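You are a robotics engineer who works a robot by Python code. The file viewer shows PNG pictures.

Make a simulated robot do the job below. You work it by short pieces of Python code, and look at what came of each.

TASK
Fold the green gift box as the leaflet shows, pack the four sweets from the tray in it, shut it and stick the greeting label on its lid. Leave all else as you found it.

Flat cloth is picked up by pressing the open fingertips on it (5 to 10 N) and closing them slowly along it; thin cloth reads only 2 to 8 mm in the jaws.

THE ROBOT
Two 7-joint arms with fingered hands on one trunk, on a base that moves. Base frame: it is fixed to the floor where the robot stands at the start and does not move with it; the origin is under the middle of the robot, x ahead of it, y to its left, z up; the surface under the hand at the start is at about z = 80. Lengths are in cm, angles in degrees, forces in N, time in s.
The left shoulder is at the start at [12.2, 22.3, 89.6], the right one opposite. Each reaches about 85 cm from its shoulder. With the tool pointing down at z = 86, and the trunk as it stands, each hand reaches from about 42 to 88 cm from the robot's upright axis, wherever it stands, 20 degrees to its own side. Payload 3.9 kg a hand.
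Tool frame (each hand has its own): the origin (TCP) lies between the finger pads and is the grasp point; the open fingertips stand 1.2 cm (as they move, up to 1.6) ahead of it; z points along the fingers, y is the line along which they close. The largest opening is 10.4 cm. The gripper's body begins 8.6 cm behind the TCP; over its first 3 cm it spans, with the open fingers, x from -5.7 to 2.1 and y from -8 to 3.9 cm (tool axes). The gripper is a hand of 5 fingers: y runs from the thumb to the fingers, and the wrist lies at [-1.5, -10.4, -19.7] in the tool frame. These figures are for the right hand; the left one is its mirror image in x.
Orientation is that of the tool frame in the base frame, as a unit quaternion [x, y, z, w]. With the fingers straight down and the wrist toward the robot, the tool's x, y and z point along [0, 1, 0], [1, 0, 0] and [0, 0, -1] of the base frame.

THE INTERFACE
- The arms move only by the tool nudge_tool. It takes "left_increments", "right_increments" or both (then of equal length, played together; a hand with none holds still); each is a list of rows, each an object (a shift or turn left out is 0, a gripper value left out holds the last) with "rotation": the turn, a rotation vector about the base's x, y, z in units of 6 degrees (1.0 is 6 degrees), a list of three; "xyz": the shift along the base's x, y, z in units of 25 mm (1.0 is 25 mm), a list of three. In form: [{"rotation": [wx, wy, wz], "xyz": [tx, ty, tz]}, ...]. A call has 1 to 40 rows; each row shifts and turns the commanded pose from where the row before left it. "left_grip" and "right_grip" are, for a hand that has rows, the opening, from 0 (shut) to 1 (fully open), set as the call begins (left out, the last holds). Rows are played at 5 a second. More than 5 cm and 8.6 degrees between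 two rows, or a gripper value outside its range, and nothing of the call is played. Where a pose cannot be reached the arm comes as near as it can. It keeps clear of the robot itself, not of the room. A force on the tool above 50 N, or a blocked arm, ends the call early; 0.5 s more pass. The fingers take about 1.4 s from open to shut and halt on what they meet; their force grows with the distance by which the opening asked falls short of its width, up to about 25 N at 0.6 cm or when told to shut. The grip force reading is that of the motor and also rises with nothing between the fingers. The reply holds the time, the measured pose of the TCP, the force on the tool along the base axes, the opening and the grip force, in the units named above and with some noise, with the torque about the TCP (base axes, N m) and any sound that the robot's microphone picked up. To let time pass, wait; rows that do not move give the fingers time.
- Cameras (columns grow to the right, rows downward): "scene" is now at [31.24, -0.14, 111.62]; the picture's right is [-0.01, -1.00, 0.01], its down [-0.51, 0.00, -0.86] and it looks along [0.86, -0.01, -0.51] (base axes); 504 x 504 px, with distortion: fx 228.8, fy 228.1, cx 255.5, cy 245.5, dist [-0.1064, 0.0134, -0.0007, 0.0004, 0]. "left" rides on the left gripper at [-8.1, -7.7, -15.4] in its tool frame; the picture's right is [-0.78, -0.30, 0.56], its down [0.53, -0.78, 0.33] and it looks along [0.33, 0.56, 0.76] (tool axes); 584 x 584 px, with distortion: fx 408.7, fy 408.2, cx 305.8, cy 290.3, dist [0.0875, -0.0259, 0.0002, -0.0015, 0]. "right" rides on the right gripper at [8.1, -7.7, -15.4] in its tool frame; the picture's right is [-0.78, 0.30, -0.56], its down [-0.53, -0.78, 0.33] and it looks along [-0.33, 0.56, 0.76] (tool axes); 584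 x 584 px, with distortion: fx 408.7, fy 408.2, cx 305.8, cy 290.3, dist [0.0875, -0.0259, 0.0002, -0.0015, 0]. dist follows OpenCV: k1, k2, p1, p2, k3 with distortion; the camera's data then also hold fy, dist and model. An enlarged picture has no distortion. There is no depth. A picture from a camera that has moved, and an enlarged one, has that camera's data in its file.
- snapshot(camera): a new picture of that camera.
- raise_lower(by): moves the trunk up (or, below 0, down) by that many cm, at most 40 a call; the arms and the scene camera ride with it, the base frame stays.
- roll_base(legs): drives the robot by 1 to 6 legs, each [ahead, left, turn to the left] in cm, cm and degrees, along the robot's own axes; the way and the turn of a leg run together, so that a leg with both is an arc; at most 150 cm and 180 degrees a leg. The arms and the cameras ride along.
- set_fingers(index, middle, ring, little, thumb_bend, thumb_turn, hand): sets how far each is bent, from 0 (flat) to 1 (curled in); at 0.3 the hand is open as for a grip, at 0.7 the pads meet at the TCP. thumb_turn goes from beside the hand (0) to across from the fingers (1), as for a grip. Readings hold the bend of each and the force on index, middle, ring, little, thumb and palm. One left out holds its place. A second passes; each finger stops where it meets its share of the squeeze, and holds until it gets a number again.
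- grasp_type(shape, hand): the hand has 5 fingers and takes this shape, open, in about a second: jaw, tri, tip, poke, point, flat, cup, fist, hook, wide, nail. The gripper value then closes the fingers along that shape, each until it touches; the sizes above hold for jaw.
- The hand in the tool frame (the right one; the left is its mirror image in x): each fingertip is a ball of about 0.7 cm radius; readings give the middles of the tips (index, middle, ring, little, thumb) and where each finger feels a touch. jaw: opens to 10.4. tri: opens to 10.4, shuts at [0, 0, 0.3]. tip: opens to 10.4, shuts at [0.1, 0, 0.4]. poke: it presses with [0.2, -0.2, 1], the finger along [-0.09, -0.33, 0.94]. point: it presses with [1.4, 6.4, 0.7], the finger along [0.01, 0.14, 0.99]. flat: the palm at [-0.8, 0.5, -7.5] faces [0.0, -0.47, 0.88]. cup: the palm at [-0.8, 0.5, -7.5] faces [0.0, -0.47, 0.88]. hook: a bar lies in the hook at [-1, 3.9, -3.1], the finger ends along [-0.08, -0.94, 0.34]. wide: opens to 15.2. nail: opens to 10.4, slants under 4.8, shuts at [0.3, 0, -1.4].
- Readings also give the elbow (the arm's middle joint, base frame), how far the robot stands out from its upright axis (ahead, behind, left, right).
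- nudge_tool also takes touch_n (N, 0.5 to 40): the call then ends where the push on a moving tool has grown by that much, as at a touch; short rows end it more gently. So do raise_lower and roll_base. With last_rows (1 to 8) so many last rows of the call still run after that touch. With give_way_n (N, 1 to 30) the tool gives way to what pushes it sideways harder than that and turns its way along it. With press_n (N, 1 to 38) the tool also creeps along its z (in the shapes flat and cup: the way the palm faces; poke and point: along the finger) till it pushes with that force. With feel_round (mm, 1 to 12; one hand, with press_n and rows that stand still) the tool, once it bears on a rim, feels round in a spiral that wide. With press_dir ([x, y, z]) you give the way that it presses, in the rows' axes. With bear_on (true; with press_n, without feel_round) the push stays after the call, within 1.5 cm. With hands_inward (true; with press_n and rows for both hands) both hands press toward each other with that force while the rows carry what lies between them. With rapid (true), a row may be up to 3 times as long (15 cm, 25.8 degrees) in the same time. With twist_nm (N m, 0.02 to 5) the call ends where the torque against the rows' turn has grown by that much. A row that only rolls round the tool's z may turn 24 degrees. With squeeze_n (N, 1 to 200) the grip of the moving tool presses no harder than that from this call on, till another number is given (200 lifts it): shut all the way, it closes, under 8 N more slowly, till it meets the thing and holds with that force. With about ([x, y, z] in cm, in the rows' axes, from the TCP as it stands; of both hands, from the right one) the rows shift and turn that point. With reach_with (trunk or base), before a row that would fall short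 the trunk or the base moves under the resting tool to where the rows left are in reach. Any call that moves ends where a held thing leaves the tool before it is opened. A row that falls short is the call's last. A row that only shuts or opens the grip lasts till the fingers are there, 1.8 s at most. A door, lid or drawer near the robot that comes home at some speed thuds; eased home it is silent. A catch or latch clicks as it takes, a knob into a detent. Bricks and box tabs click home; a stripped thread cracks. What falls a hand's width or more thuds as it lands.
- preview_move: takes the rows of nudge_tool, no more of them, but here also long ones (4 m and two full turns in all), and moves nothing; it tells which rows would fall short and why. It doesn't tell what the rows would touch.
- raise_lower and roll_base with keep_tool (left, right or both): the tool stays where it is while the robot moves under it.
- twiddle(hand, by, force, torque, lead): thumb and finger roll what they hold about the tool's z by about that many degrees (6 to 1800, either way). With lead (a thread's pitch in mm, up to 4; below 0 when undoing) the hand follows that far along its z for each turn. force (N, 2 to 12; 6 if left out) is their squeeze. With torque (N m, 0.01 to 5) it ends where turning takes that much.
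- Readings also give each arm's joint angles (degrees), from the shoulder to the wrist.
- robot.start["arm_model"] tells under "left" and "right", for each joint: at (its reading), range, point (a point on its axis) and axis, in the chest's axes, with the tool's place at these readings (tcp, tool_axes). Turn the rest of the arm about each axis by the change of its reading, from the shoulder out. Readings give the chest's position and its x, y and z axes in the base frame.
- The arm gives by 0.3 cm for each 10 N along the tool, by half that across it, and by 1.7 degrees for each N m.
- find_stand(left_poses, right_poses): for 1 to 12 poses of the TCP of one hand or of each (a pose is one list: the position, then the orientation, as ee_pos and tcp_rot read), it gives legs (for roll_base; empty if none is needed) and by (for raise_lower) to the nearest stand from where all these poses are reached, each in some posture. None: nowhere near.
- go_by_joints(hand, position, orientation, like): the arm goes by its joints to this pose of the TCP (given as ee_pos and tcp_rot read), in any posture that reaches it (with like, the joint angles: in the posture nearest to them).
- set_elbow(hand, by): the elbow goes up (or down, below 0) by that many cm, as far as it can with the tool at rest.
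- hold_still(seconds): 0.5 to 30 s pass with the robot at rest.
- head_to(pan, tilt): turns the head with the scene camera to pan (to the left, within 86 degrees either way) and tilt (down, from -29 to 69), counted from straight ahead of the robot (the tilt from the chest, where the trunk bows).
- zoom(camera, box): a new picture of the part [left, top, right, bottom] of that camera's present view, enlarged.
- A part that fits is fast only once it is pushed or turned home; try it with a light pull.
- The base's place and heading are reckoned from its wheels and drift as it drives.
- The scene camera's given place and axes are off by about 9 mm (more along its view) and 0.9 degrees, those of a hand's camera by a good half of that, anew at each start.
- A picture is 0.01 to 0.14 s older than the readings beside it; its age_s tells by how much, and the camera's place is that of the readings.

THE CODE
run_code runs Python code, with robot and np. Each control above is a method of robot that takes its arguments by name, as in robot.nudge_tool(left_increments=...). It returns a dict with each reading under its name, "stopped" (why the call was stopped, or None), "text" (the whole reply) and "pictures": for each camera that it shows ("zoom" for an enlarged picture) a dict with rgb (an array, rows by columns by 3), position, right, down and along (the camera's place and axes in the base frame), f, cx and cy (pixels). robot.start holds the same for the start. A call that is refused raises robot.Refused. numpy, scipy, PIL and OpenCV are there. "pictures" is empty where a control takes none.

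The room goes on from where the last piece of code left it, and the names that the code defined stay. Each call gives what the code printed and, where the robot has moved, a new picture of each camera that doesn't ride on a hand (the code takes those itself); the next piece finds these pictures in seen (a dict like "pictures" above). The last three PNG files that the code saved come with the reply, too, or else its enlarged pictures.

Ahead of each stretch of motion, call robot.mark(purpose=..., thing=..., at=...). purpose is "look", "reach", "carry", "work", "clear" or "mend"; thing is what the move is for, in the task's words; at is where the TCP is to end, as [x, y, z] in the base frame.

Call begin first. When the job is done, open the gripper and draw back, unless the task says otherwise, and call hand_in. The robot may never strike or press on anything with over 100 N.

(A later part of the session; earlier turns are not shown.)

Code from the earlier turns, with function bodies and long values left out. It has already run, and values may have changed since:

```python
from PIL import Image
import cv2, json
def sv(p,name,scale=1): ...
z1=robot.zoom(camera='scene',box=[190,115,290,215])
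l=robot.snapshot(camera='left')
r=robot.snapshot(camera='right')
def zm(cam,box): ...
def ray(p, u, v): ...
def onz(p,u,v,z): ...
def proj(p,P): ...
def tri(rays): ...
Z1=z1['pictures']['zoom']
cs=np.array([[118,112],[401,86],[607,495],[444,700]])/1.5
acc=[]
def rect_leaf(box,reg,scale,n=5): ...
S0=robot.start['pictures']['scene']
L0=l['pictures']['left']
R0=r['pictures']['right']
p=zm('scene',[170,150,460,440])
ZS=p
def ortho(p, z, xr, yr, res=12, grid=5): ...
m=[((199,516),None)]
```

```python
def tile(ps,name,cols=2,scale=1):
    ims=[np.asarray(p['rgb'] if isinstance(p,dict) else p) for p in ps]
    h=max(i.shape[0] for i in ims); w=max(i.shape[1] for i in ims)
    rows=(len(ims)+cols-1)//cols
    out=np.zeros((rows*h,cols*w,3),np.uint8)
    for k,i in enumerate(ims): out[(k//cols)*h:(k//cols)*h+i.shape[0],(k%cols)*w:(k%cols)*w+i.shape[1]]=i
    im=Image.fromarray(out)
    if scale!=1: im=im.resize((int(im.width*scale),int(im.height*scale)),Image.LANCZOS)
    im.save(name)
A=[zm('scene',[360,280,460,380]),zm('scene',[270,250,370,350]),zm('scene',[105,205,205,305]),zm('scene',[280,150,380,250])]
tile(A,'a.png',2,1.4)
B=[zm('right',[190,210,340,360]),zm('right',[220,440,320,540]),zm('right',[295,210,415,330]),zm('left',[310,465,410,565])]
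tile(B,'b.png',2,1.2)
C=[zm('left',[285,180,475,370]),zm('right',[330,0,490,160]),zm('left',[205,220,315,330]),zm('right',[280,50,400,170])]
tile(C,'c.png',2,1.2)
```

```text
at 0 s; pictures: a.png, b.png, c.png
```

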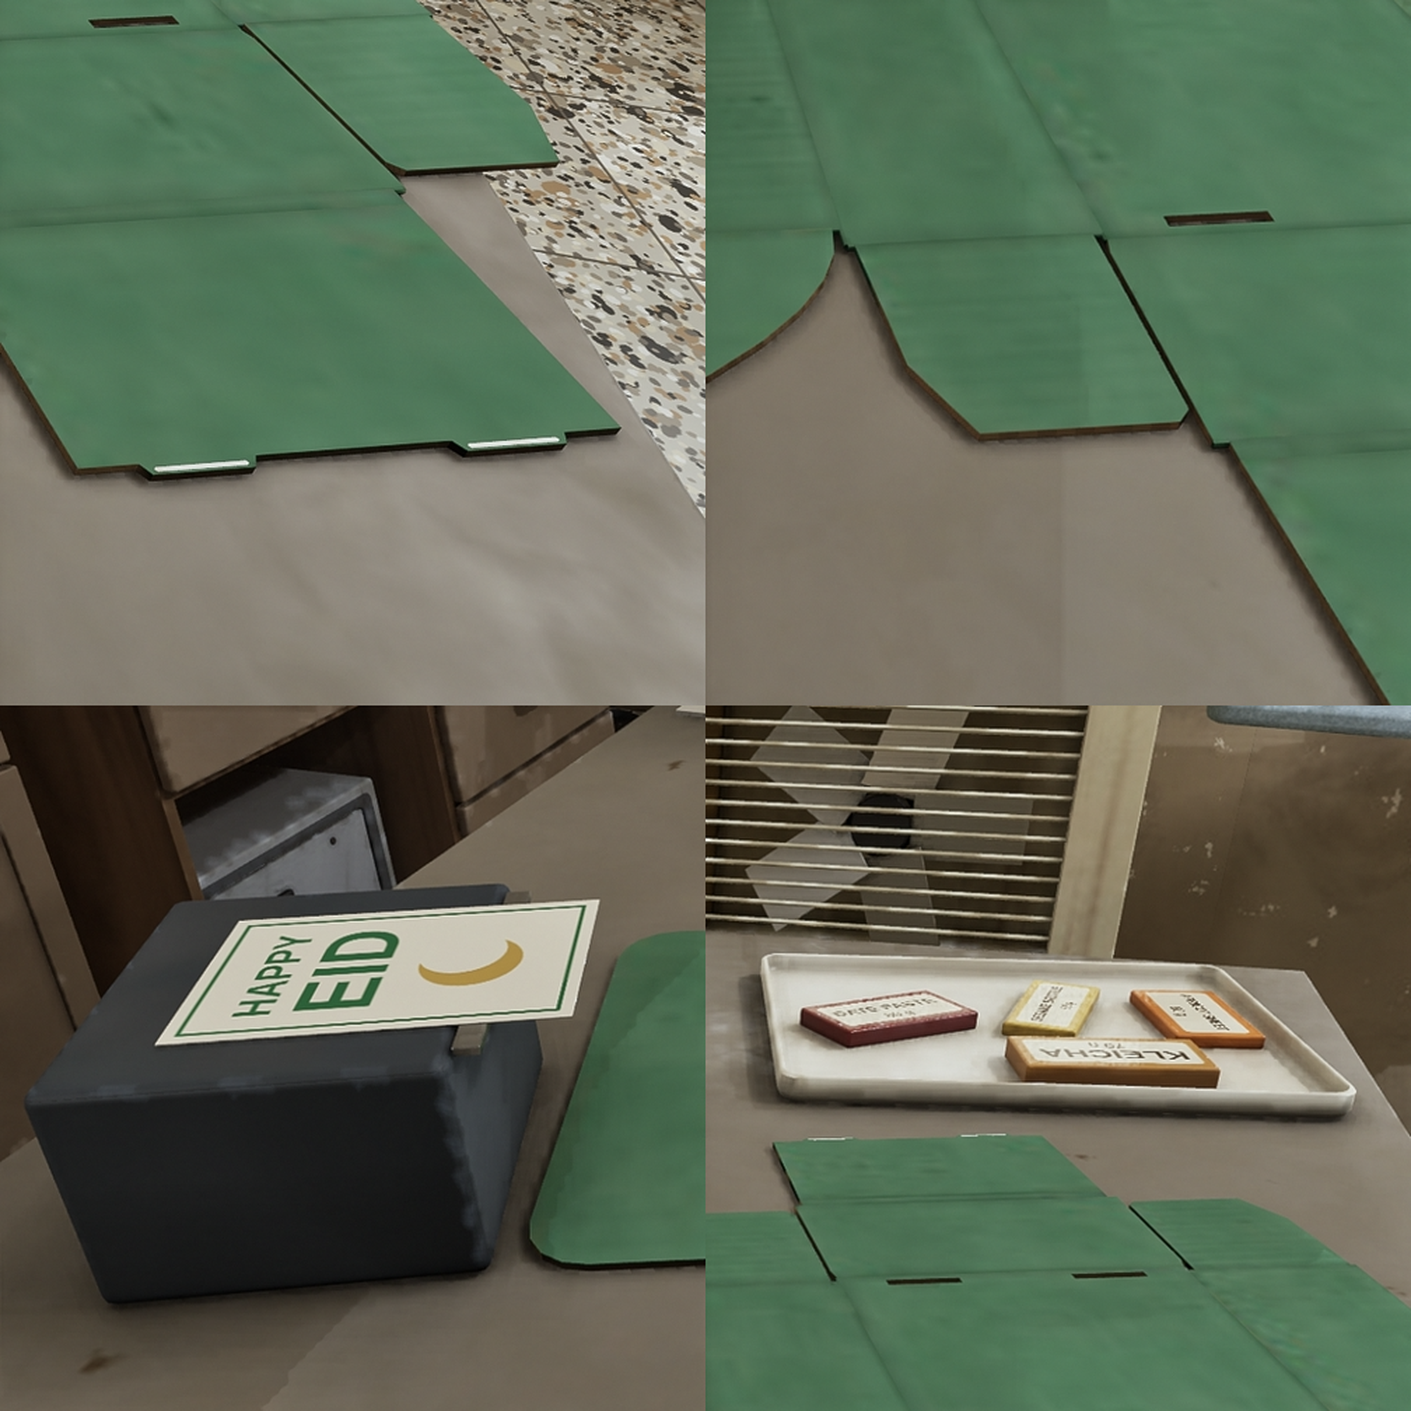

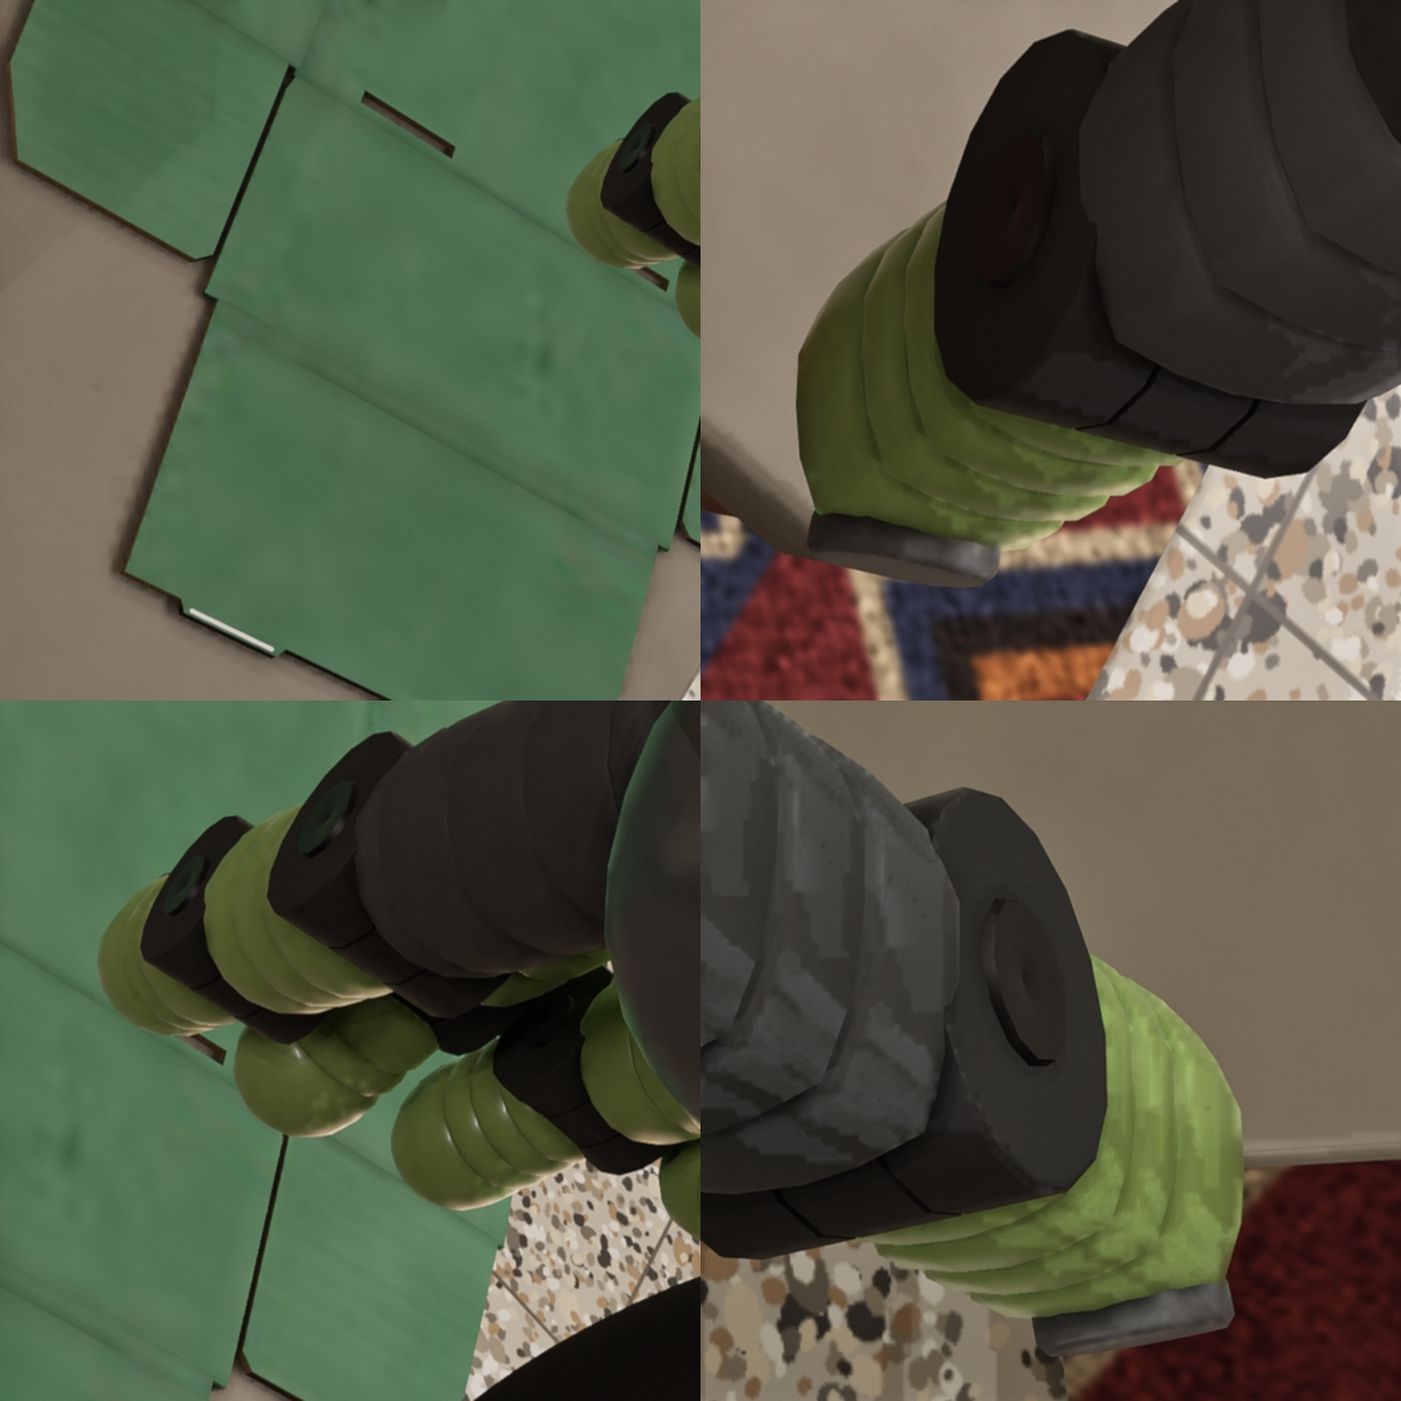

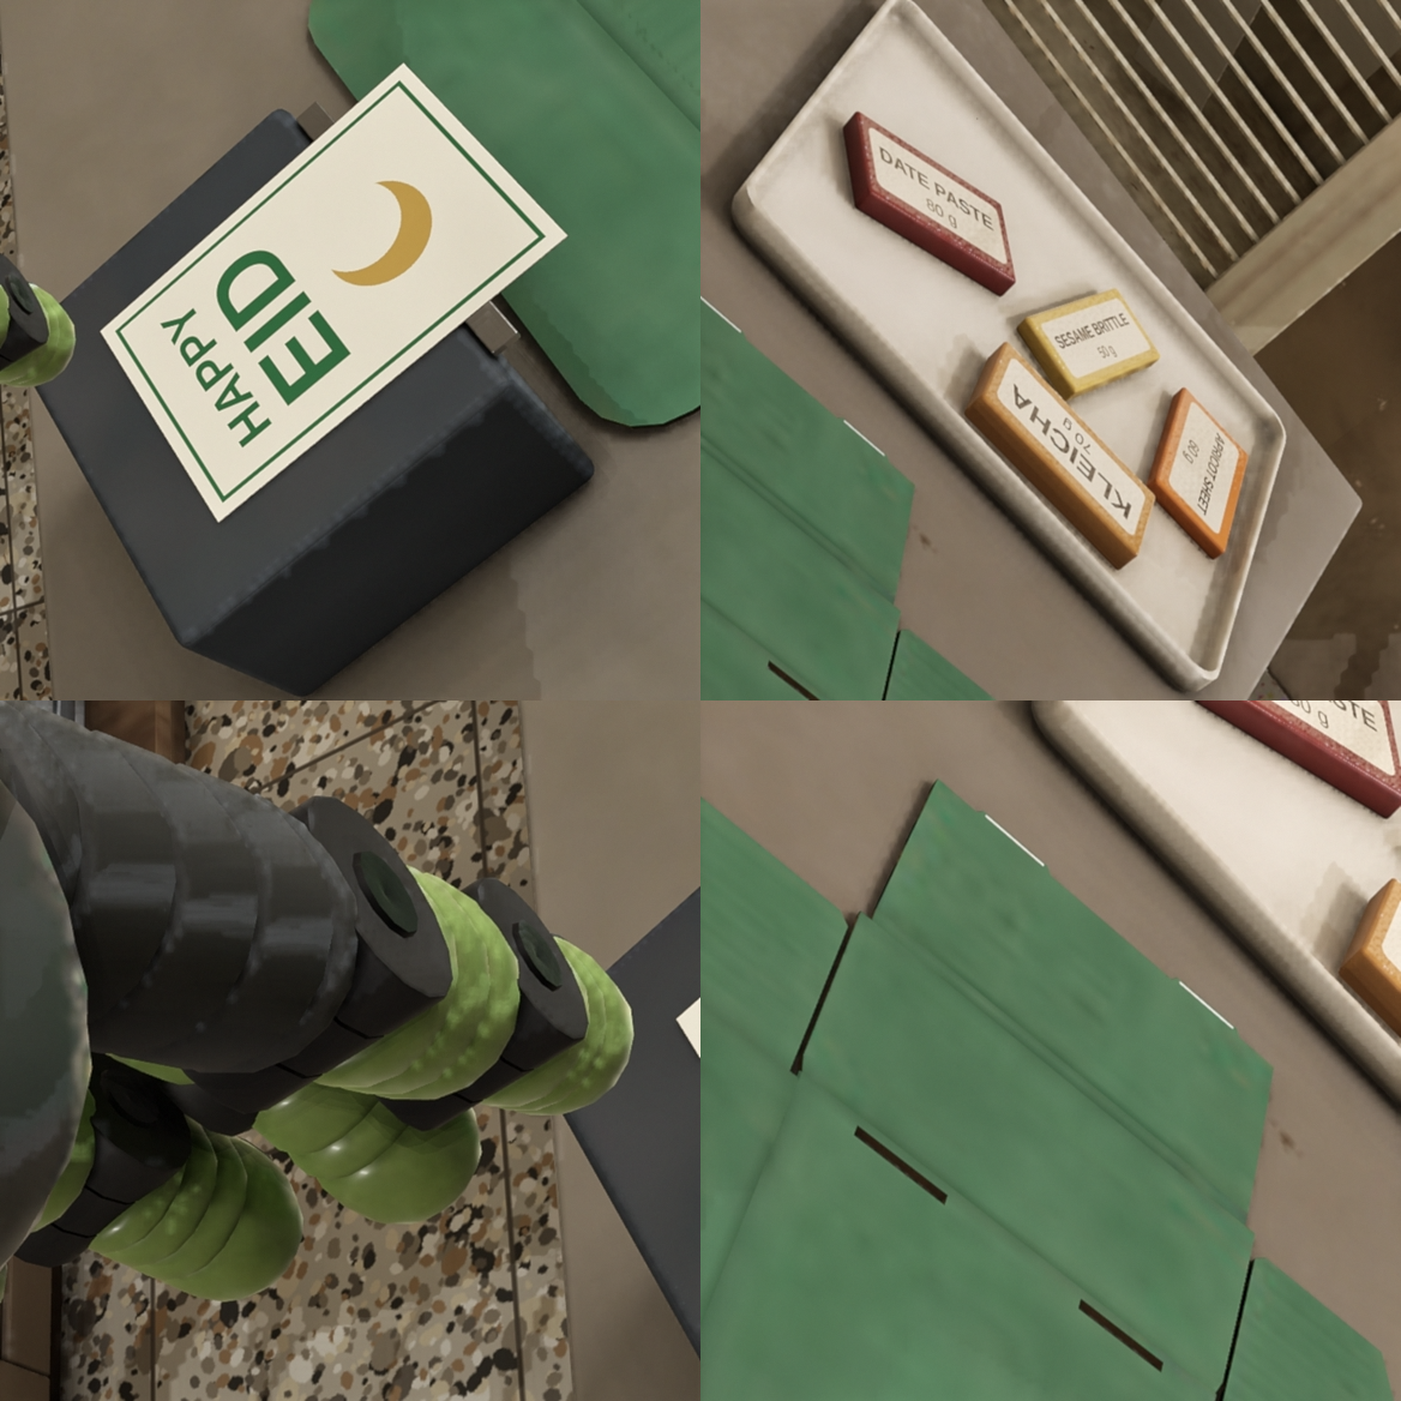

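```python
robot.mark(purpose='look',thing='floor beside the table',at=[41.45,-14.0,108.52])
r=robot.head_to(pan=-62,tilt=32)
print(r['text'])
S1=robot.snapshot(camera='scene')['pictures']['scene']
sv(S1,'a.png',2)
Image.fromarray(ortho(S1,0,(-100,220),(-220,60),3.5,grid=20)).save('b.png')
print(S1['position'])
```

```text
t: 1.7
left_ee_pos: [56.95, 20.32, 105.86]
left_tcp_rot: [0.707, 0.707, -0.001, -0.001]
left_force: [0.5, 0.0, 0.6]
left_moment: [-0.01, 0.01, 0.0]
left_gripper_width: 10.39
left_finger_force: 0.0
left_shape: jaw
left_bend: [0.3, 0.3, 0.3, 0.3, 0.3, 0.97]
left_finger forces: [0.1, 0.0, 0.1, 0.0, 0.0, 0.0]
left_fingertips: [[-0.61, 5.85, 0.23], [1.06, 5.88, 0.36], [2.77, 6.03, 0.0], [4.25, 5.73, -1.81], [0.06, -5.91, 0.15]]
left_joint angles: [139.1, 34.8, -56.8, 84.8, 77.1, -115.2, 44.3]
left_elbow: [36.92, 39.8, 102.69]
right_ee_pos: [41.47, -13.99, 108.5]
right_tcp_rot: [0.708, 0.706, 0.0, 0.0]
right_force: [-0.2, 0.2, -0.3]
right_moment: [-0.02, -0.03, -0.01]
right_gripper_width: 10.35
right_finger_force: 0.1
right_shape: jaw
right_bend: [0.3, 0.3, 0.3, 0.3, 0.3, 0.97]
right_finger forces: [0.0, 0.0, 0.0, 0.0, 0.1, 0.0]
right_fingertips: [[0.64, 5.84, 0.3], [-1.04, 5.93, 0.48], [-2.77, 5.92, -0.06], [-4.22, 5.74, -1.88], [-0.1, -5.94, 0.21]]
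right_joint angles: [161.9, 36.8, -68.8, 101.8, 105.9, -115.0, 70.3]
right_elbow: [29.84, -40.46, 110.52]
trunk travel left (down, up): [-5.0, 34.1]
robot x, y, heading: [0.34, 0.0, 0.0]
stands out: [64.6, 45.7, 47.7, 47.9]
chest position: [8.89, 0.04, 91.72]
chest axes: [[0.916, 0.0, -0.4012], [0.0, 1.0, -0.0001], [0.4012, 0.0001, 0.916]]
head pan, tilt: [-62.1, 32.1]
[ 24.08  -8.86 109.75]
at 2 s; pictures: scene, a.png, b.png
```

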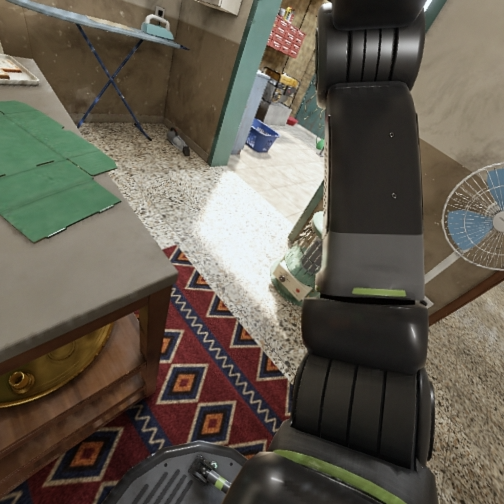

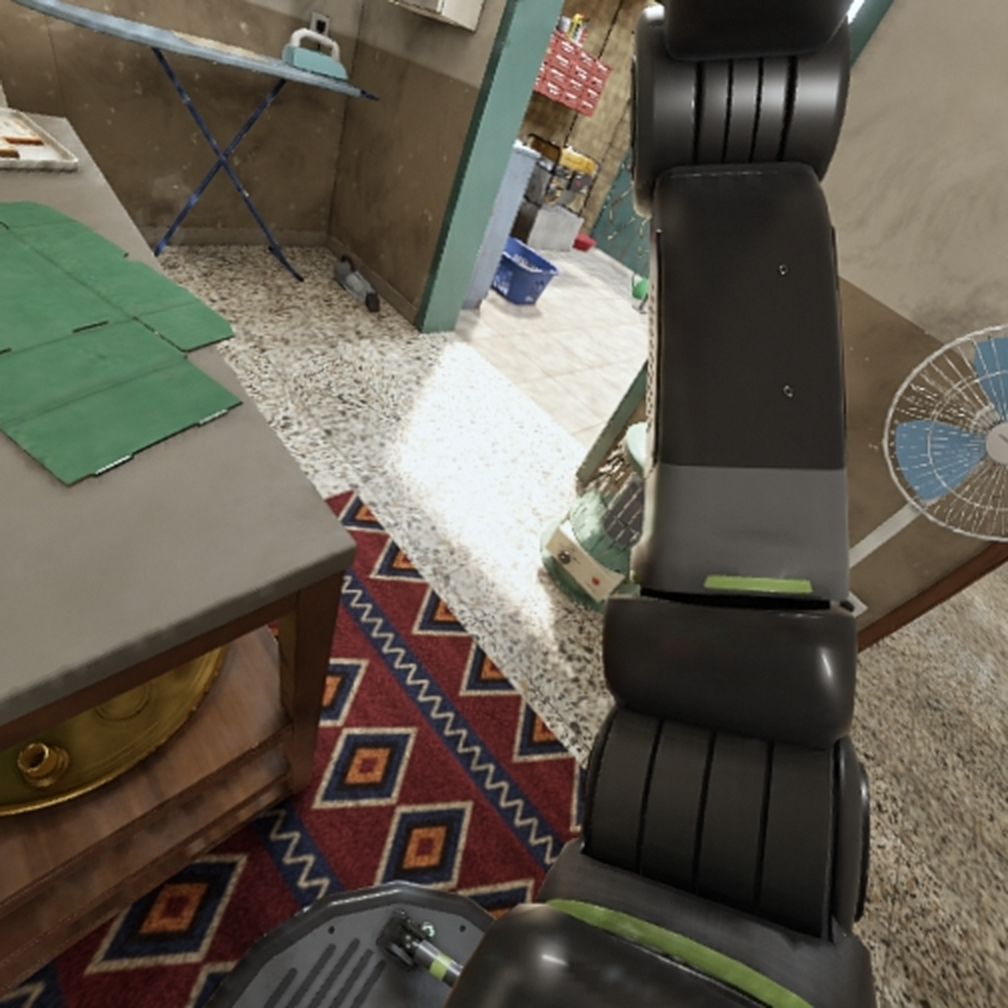

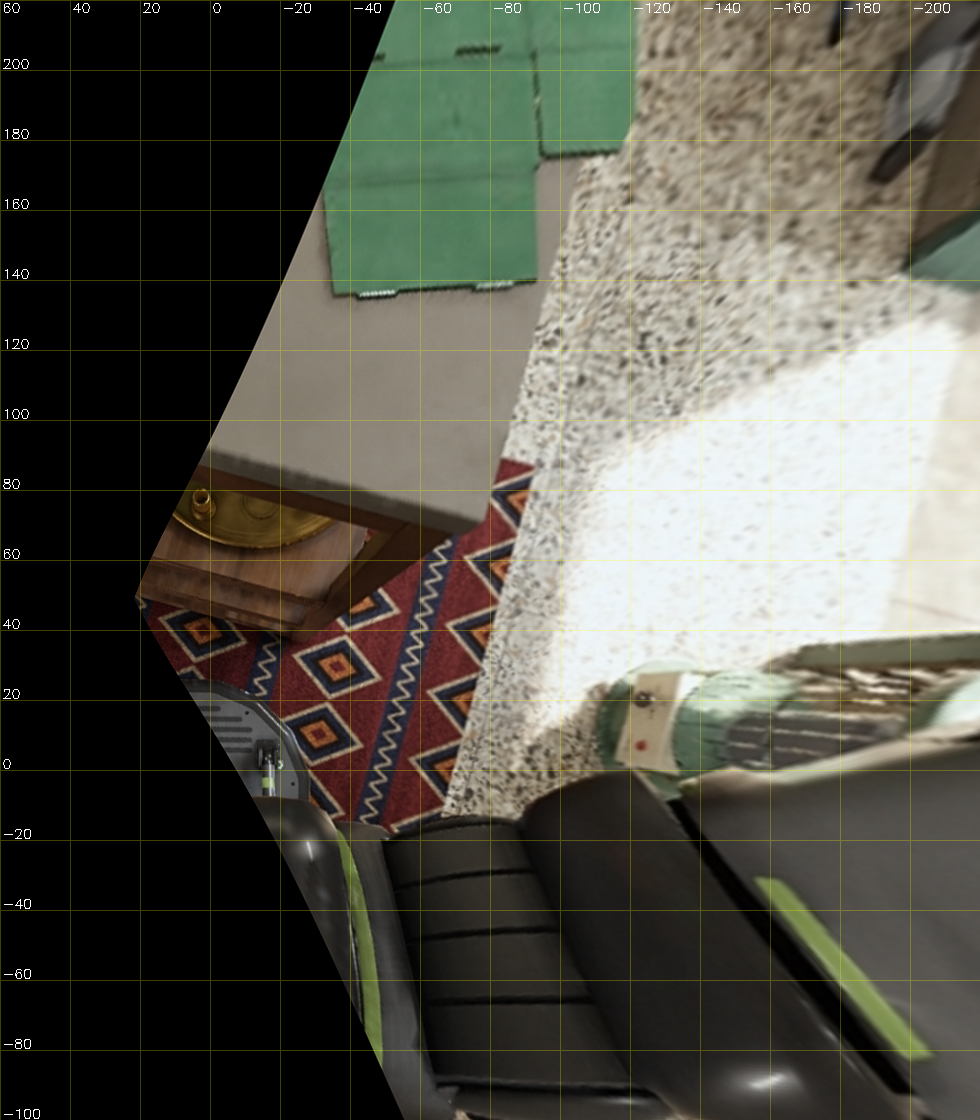

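```python
print('fan foot',onz(S1,428,302,5),'fan head ray',ray(S1,500,222))
print('heater',onz(S1,272,278,3),onz(S1,300,305,3))
print('corner',onz(S1,177,273,80),onz(S1,33,59,80), onz(S1,0,347,80))
Image.fromarray(ortho(S1,80,(25,150),(-75,10),8)).save('a.png')
from scipy.spatial.transform import Rotation as Rot, Slerp
def leg(p0,p1):
    th0=np.radians(p0[2]); dth=np.radians(p1[2]-p0[2])
    d=np.array(p1[:2],float)-p0[:2]; c,s=np.cos(th0),np.sin(th0)
    d=np.array([c*d[0]+s*d[1],-s*d[0]+c*d[1]])
    if abs(dth)<1e-6: return [d[0],d[1],0]
    V=np.array([[np.sin(dth),-(1-np.cos(dth))],[1-np.cos(dth),np.sin(dth)]])/dth
    v=np.linalg.solve(V,d); return [float(v[0]),float(v[1]),float(np.degrees(dth))]
def sim(p0,lg,n=8):
    out=[];p=np.array(p0,float)
    for i in range(n*10):
        th=np.radians(p[2]+lg[2]/n/20);c,s=np.cos(th),np.sin(th)
        p=p+np.array([c*lg[0]-s*lg[1],s*lg[0]+c*lg[1],lg[2]])/n/10
        if i%10==9: out.append(p.copy())
    return out
W=[[0.3,0,0],[14,-66,20],[68,-85,75]]
for a,b in zip(W,W[1:]):
    lg=leg(a,b);print(lg)
    for p in sim(a,lg):
        th=np.radians(p[2]); rear=p[:2]-45*np.array([np.cos(th),np.sin(th)])
        print(np.round(p,1),'corner',round(np.hypot(p[0]-35.5,p[1]+29.5),1),'heater',round(np.hypot(p[0]-13,p[1]+126),1),'rear-heater',round(np.hypot(rear[0]-13,rear[1]+126),1))
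```

```text
fan foot [-103.69282401 -204.00872774    5.        ] fan head ray (array([ 24.08,  -8.86, 109.75]), array([-0.48891448, -0.86842239, -0.08249357]))
heater [  25.71045321 -115.53288704    3.        ] [   1.6455707  -110.39368897    3.        ]
corner [ 36.75915604 -27.32209269  80.        ] [150.28992113 -58.72767304  80.        ] [42.76001405 -6.28339458 80.        ]
[2.0414349936703426, -67.7195778453762, 20.0]
[ 0.7 -8.5  2.5] corner 40.6 heater 118.2 rear-heater 129.0
[  1.5 -16.9   5. ] corner 36.2 heater 109.7 rear-heater 119.3
[  2.7 -25.3   7.5] corner 33.0 heater 101.3 rear-heater 109.6
[  4.3 -33.6  10. ] corner 31.5 heater 92.8 rear-heater 99.8
[  6.2 -41.9  12.5] corner 31.8 heater 84.4 rear-heater 90.1
[  8.4 -50.   15. ] corner 34.0 heater 76.1 rear-heater 80.3
[ 11.  -58.1  17.5] corner 37.6 heater 68.0 rear-heater 70.5
[ 14. -66.  20.] corner 42.4 heater 60.0 rear-heater 60.8
[23.36023155630388, -54.726308806320446, 55.0]
[ 19.4 -71.1  26.9] corner 44.6 heater 55.3 rear-heater 48.3
[ 25.4 -75.5  33.8] corner 47.1 heater 52.0 rear-heater 35.7
[ 31.8 -79.2  40.6] corner 49.9 heater 50.4 rear-heater 23.2
[ 38.7 -82.1  47.5] corner 52.7 heater 50.9 rear-heater 11.7
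[ 45.8 -84.1  54.4] corner 55.6 heater 53.2 rear-heater 8.5
[ 53.2 -85.3  61.2] corner 58.5 heater 57.2 rear-heater 18.6
[ 60.6 -85.6  68.1] corner 61.5 heater 62.4 rear-heater 30.9
[ 68. -85.  75.] corner 64.3 heater 68.6 rear-heater 43.4
at 2 s; pictures: a.png
```

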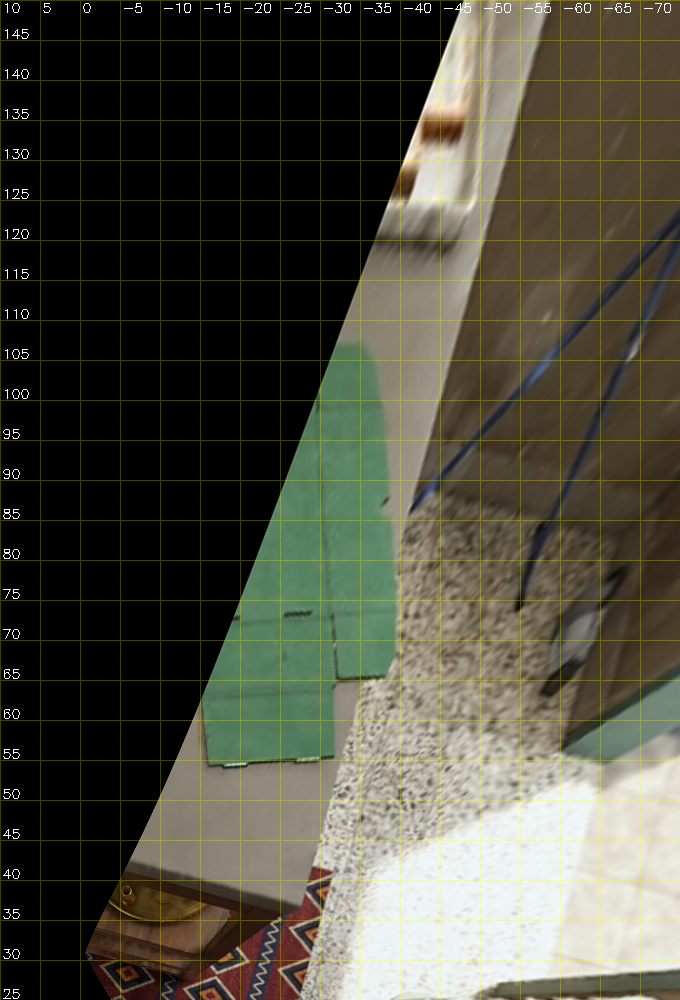

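```python
d1=ray(S1,500,163)[1];d2=ray(S1,497,269)[1];ang=np.degrees(np.arccos(d1@d2));print(ang,[S1['position']+ray(S1,498,217)[1]*D/2/np.tan(np.radians(ang/2)) for D in (35,45)])
tile([zm('scene',[404,150,504,330]),zm('scene',[255,170,365,320])],'a.png',2,1.3)
W=[[0.3,0,0],[1,-52,0],[30,-72,-5],[66,-82,10],[72,-86,75.]]
for a,b in zip(W,W[1:]):
    lg=leg(a,b);print(np.round(lg,1))
    for p in sim(a,lg,5):
        th=np.radians(p[2]); rear=p[:2]-45*np.array([np.cos(th),np.sin(th)])
        print(np.round(p,1),'corner',round(np.hypot(p[0]-36,p[1]+28.5),1),'edge',round(-(p[0]-36)*.259-(p[1]+28.5)*.966,1),'heater',round(np.hypot(p[0]-13,p[1]+126),1),'rear-heater',round(np.hypot(rear[0]-13,rear[1]+126),1))
```

```text
19.107401845910783 [array([-25.41037977, -99.97110124, 101.95832834]), array([ -39.55048828, -126.00284445,   99.73213644])]
[  0.7 -52.    0. ]
[  0.4 -10.4   0. ] corner 39.9 edge -8.3 heater 116.3 rear-heater 129.1
[  0.6 -20.8   0. ] corner 36.2 edge 1.7 heater 105.9 rear-heater 119.9
[  0.7 -31.2   0. ] corner 35.4 edge 11.7 heater 95.6 rear-heater 110.8
[  0.9 -41.6   0. ] corner 37.5 edge 21.8 heater 85.3 rear-heater 101.9
[  1. -52.   0.] corner 42.2 edge 31.8 heater 75.0 rear-heater 93.4
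[ 29.9 -18.7  -5. ]
[  6.9 -55.8  -1. ] corner 39.9 edge 33.9 heater 70.5 rear-heater 87.4
[ 12.8 -59.7  -2. ] corner 38.9 edge 36.1 heater 66.3 rear-heater 81.5
[ 18.6 -63.7  -3. ] corner 39.3 edge 38.5 heater 62.6 rear-heater 75.7
[ 24.3 -67.8  -4. ] corner 41.0 edge 41.0 heater 59.3 rear-heater 69.9
[ 30. -72.  -5.] corner 43.9 edge 43.6 heater 56.6 rear-heater 64.3
[ 35.6 -11.6  15. ]
[ 37.  -74.7  -2. ] corner 46.3 edge 44.4 heater 56.6 rear-heater 56.8
[ 44.1 -77.1   1. ] corner 49.3 edge 44.9 heater 57.9 rear-heater 50.1
[ 51.3 -79.1   4. ] corner 52.9 edge 45.0 heater 60.5 rear-heater 44.2
[ 58.6 -80.8   7. ] corner 56.9 edge 44.6 heater 64.2 rear-heater 39.8
[ 66. -82.  10.] corner 61.3 edge 43.9 heater 68.9 rear-heater 37.2
[ 1.8 -7.4 65. ]
[ 66.8 -83.3  23. ] corner 62.9 edge 45.0 heater 68.7 rear-heater 28.0
[ 67.8 -84.4  36. ] corner 64.3 edge 45.8 heater 68.8 rear-heater 23.8
[ 69.1 -85.3  49. ] corner 65.7 edge 46.3 heater 69.3 rear-heater 27.4
[ 70.5 -85.8  62. ] corner 66.9 edge 46.4 heater 70.2 rear-heater 36.4
[ 72. -86.  75.] corner 67.8 edge 46.2 heater 71.3 rear-heater 47.5
at 2 s; pictures: a.png
```

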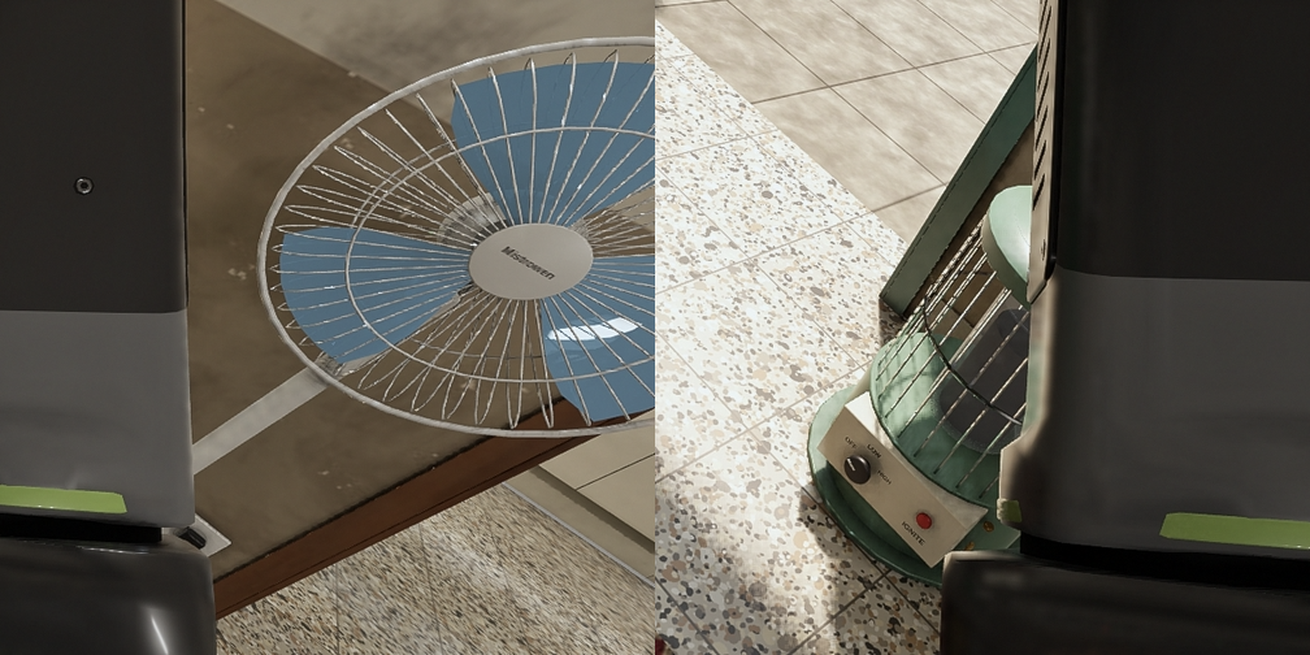

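```python
W=[[0.3,0,0],[1,-52,0],[30,-72,-5],[80,-85,15],[76,-91,75.]]
legs=[leg(a,b) for a,b in zip(W,W[1:])]
robot.mark(purpose='reach',thing='green gift box',at=[100,-55,108.5])
r=robot.roll_base(legs=legs)
print(r['stopped'],r['robot x, y, heading'])
r=robot.head_to(pan=0,tilt=20)
print(r['text'])
S2=robot.snapshot(camera='scene')['pictures']['scene']
L2=robot.snapshot(camera='left')['pictures']['left']
R2=robot.snapshot(camera='right')['pictures']['right']
sv(S2,'a.png',2); tile([L2,R2],'b.png')
```

```text
None [75.04, -89.15, 75.4]
t: 13.9
left_ee_pos: [69.67, -29.45, 105.94]
left_tcp_rot: [0.126, 0.992, -0.001, -0.001]
left_force: [1.0, 0.0, -0.6]
left_moment: [0.0, 0.03, 0.0]
left_gripper_width: 10.39
left_finger_force: 0.0
left_shape: jaw
left_bend: [0.3, 0.3, 0.3, 0.3, 0.3, 0.97]
left_finger forces: [0.0, 0.0, 0.0, 0.0, 0.0, 0.1]
left_fingertips: [[-0.61, 5.85, 0.23], [1.06, 5.88, 0.36], [2.77, 6.03, 0.0], [4.25, 5.73, -1.81], [0.06, -5.91, 0.15]]
left_joint angles: [138.3, 34.9, -57.3, 82.6, 76.3, -113.9, 42.3]
left_elbow: [45.88, -43.63, 102.26]
right_ee_pos: [99.18, -52.99, 108.42]
right_tcp_rot: [0.127, 0.992, 0.0, 0.001]
right_force: [0.2, 0.2, -0.9]
right_moment: [0.04, 0.01, 0.01]
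right_gripper_width: 10.39
right_finger_force: 0.0
right_shape: jaw
right_bend: [0.3, 0.3, 0.3, 0.3, 0.3, 0.97]
right_finger forces: [0.0, 0.0, 0.0, 0.0, 0.1, 0.1]
right_fingertips: [[0.64, 5.84, 0.3], [-1.04, 5.93, 0.48], [-2.77, 5.92, -0.06], [-4.22, 5.74, -1.88], [-0.1, -5.94, 0.21]]
right_joint angles: [161.0, 35.3, -69.8, 99.8, 104.5, -114.5, 69.0]
right_elbow: [121.31, -69.68, 110.4]
trunk travel left (down, up): [-5.0, 34.1]
robot x, y, heading: [75.11, -89.38, 75.5]
stands out: [64.3, 46.4, 47.0, 47.9]
chest position: [77.58, -82.2, 91.46]
chest axes: [[0.2282, 0.8931, -0.3877], [-0.9682, 0.2503, 0.0067], [0.103, 0.3738, 0.9218]]
head pan, tilt: [-0.1, 20.0]
at 14 s; pictures: scene, a.png, b.png
```

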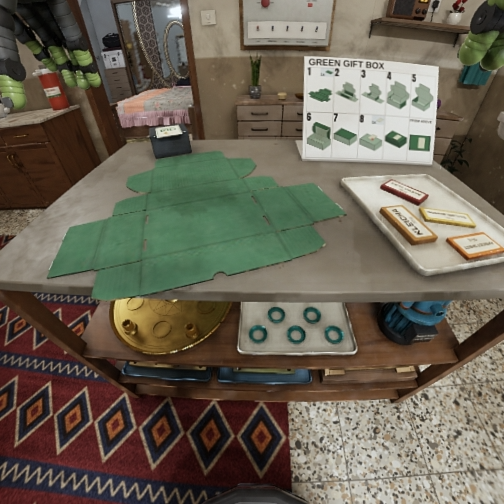

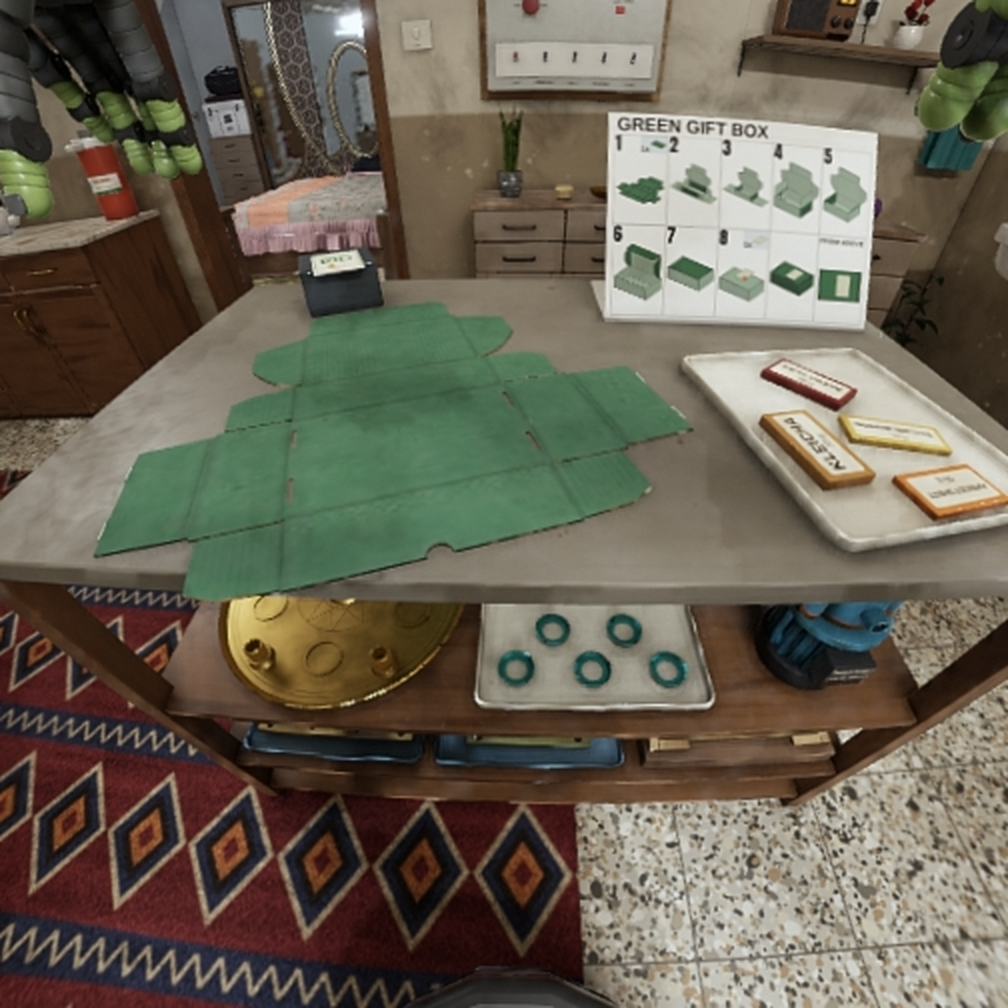

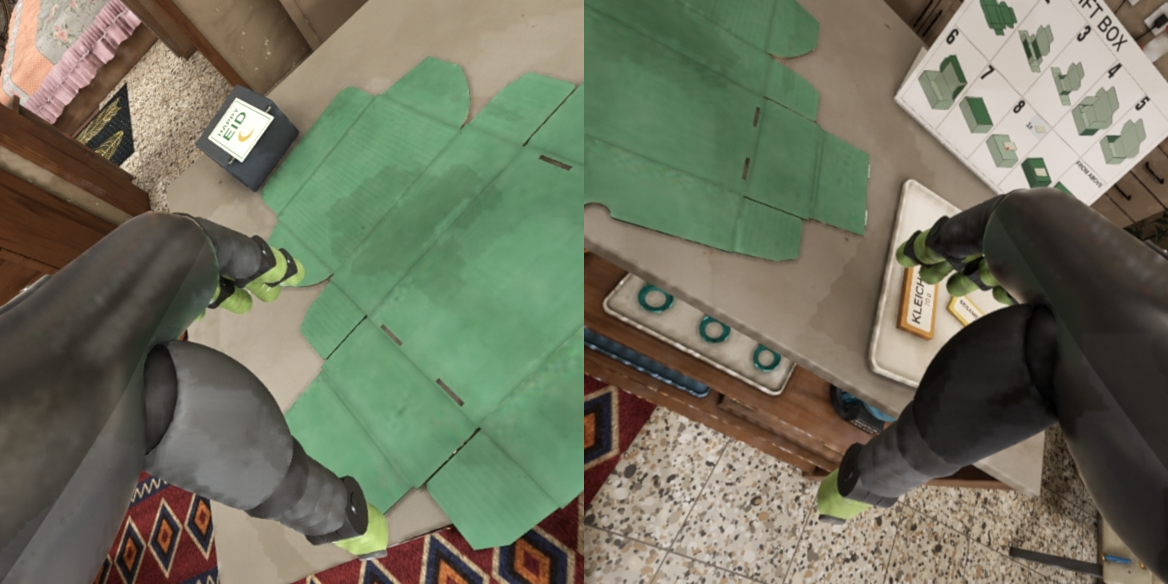

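```python
# table frame: a right, b away from robot
TH=np.radians(-15.0); T0=np.array([36.,-28.5,0])
EA=np.array([np.cos(TH),np.sin(TH),0]); EB=np.array([-np.sin(TH),np.cos(TH),0]); EZ=np.array([0,0,1.])
RT=np.stack([EA,EB,EZ],1)
def t2b(p): return np.asarray(p,float)@RT.T+T0
def b2t(p): return (np.asarray(p,float)-T0)@RT
def hires(cam,box,step):
    ps=[]
    nx=max(1,int(np.ceil((box[2]-box[0])/step))); ny=max(1,int(np.ceil((box[3]-box[1])/step)))
    xs=np.linspace(box[0],box[2],nx+1); ys=np.linspace(box[1],box[3],ny+1)
    N=504 if cam=='scene' else 584
    for i in range(nx):
        for j in range(ny):
            ps.append(zm(cam,[int(max(0,xs[i]-4)),int(max(0,ys[j]-4)),int(min(N,xs[i+1]+4)),int(min(N,ys[j+1]+4))]))
    return ps
def orthoT(ps,z,ar,br,res=12,grid=5,fn=None):
    if isinstance(ps,dict): ps=[ps]
    As=np.arange(ar[0],ar[1],1/res); Bs=np.arange(br[1],br[0],-1/res)
    Bq,Aq=np.meshgrid(Bs,As,indexing='ij')
    P=(fn or t2b)(np.stack([Aq,Bq,np.full_like(Aq,z)],-1))
    im=np.zeros(Aq.shape+(3,),np.uint8); best=np.zeros(Aq.shape)
    for p in ps:
        uv=proj(p,P).astype(np.float32); h,w=p['rgb'].shape[:2]
        m=np.minimum(np.minimum(uv[...,0],w-1-uv[...,0]),np.minimum(uv[...,1],h-1-uv[...,1]))
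        i2=cv2.remap(np.ascontiguousarray(p['rgb']),uv[...,0],uv[...,1],cv2.INTER_LINEAR)
        k=m>best; im[k]=i2[k]; best[k]=m[k]
    if grid:
        ov=im.copy()
        for x in np.arange(np.ceil(br[0]/grid)*grid,br[1]+.01,grid):
            v=int(round((br[1]-x)*res)); cv2.line(ov,(0,v),(im.shape[1],v),(255,255,0),1)
            for q in (im,ov): cv2.putText(q,'%g'%x,(2,v-2),0,0.45,(255,255,255),1)
        for y in np.arange(np.ceil(ar[0]/grid)*grid,ar[1]+.01,grid):
            u=int(round((y-ar[0])*res)); cv2.line(ov,(u,0),(u,im.shape[0]),(255,255,0),1)
            for q in (im,ov): cv2.putText(q,'%g'%y,(u+2,12),0,0.45,(255,255,255),1)
        im=cv2.addWeighted(im,0.8,ov,0.2,0)
    return im
HS2=hires('scene',[40,120,360,310],80); HL2=hires('left',[200,40,584,560],190); HR2=hires('right',[0,0,300,280],150)
for ps,n in ((HS2,'a'),(HL2,'b'),(HR2,'c')):
    Image.fromarray(orthoT(ps,80.2,(5,85),(-10,65),15)).save(n+'.png')
st2=r
```

```text
at 14 s; pictures: a.png, b.png, c.png
```

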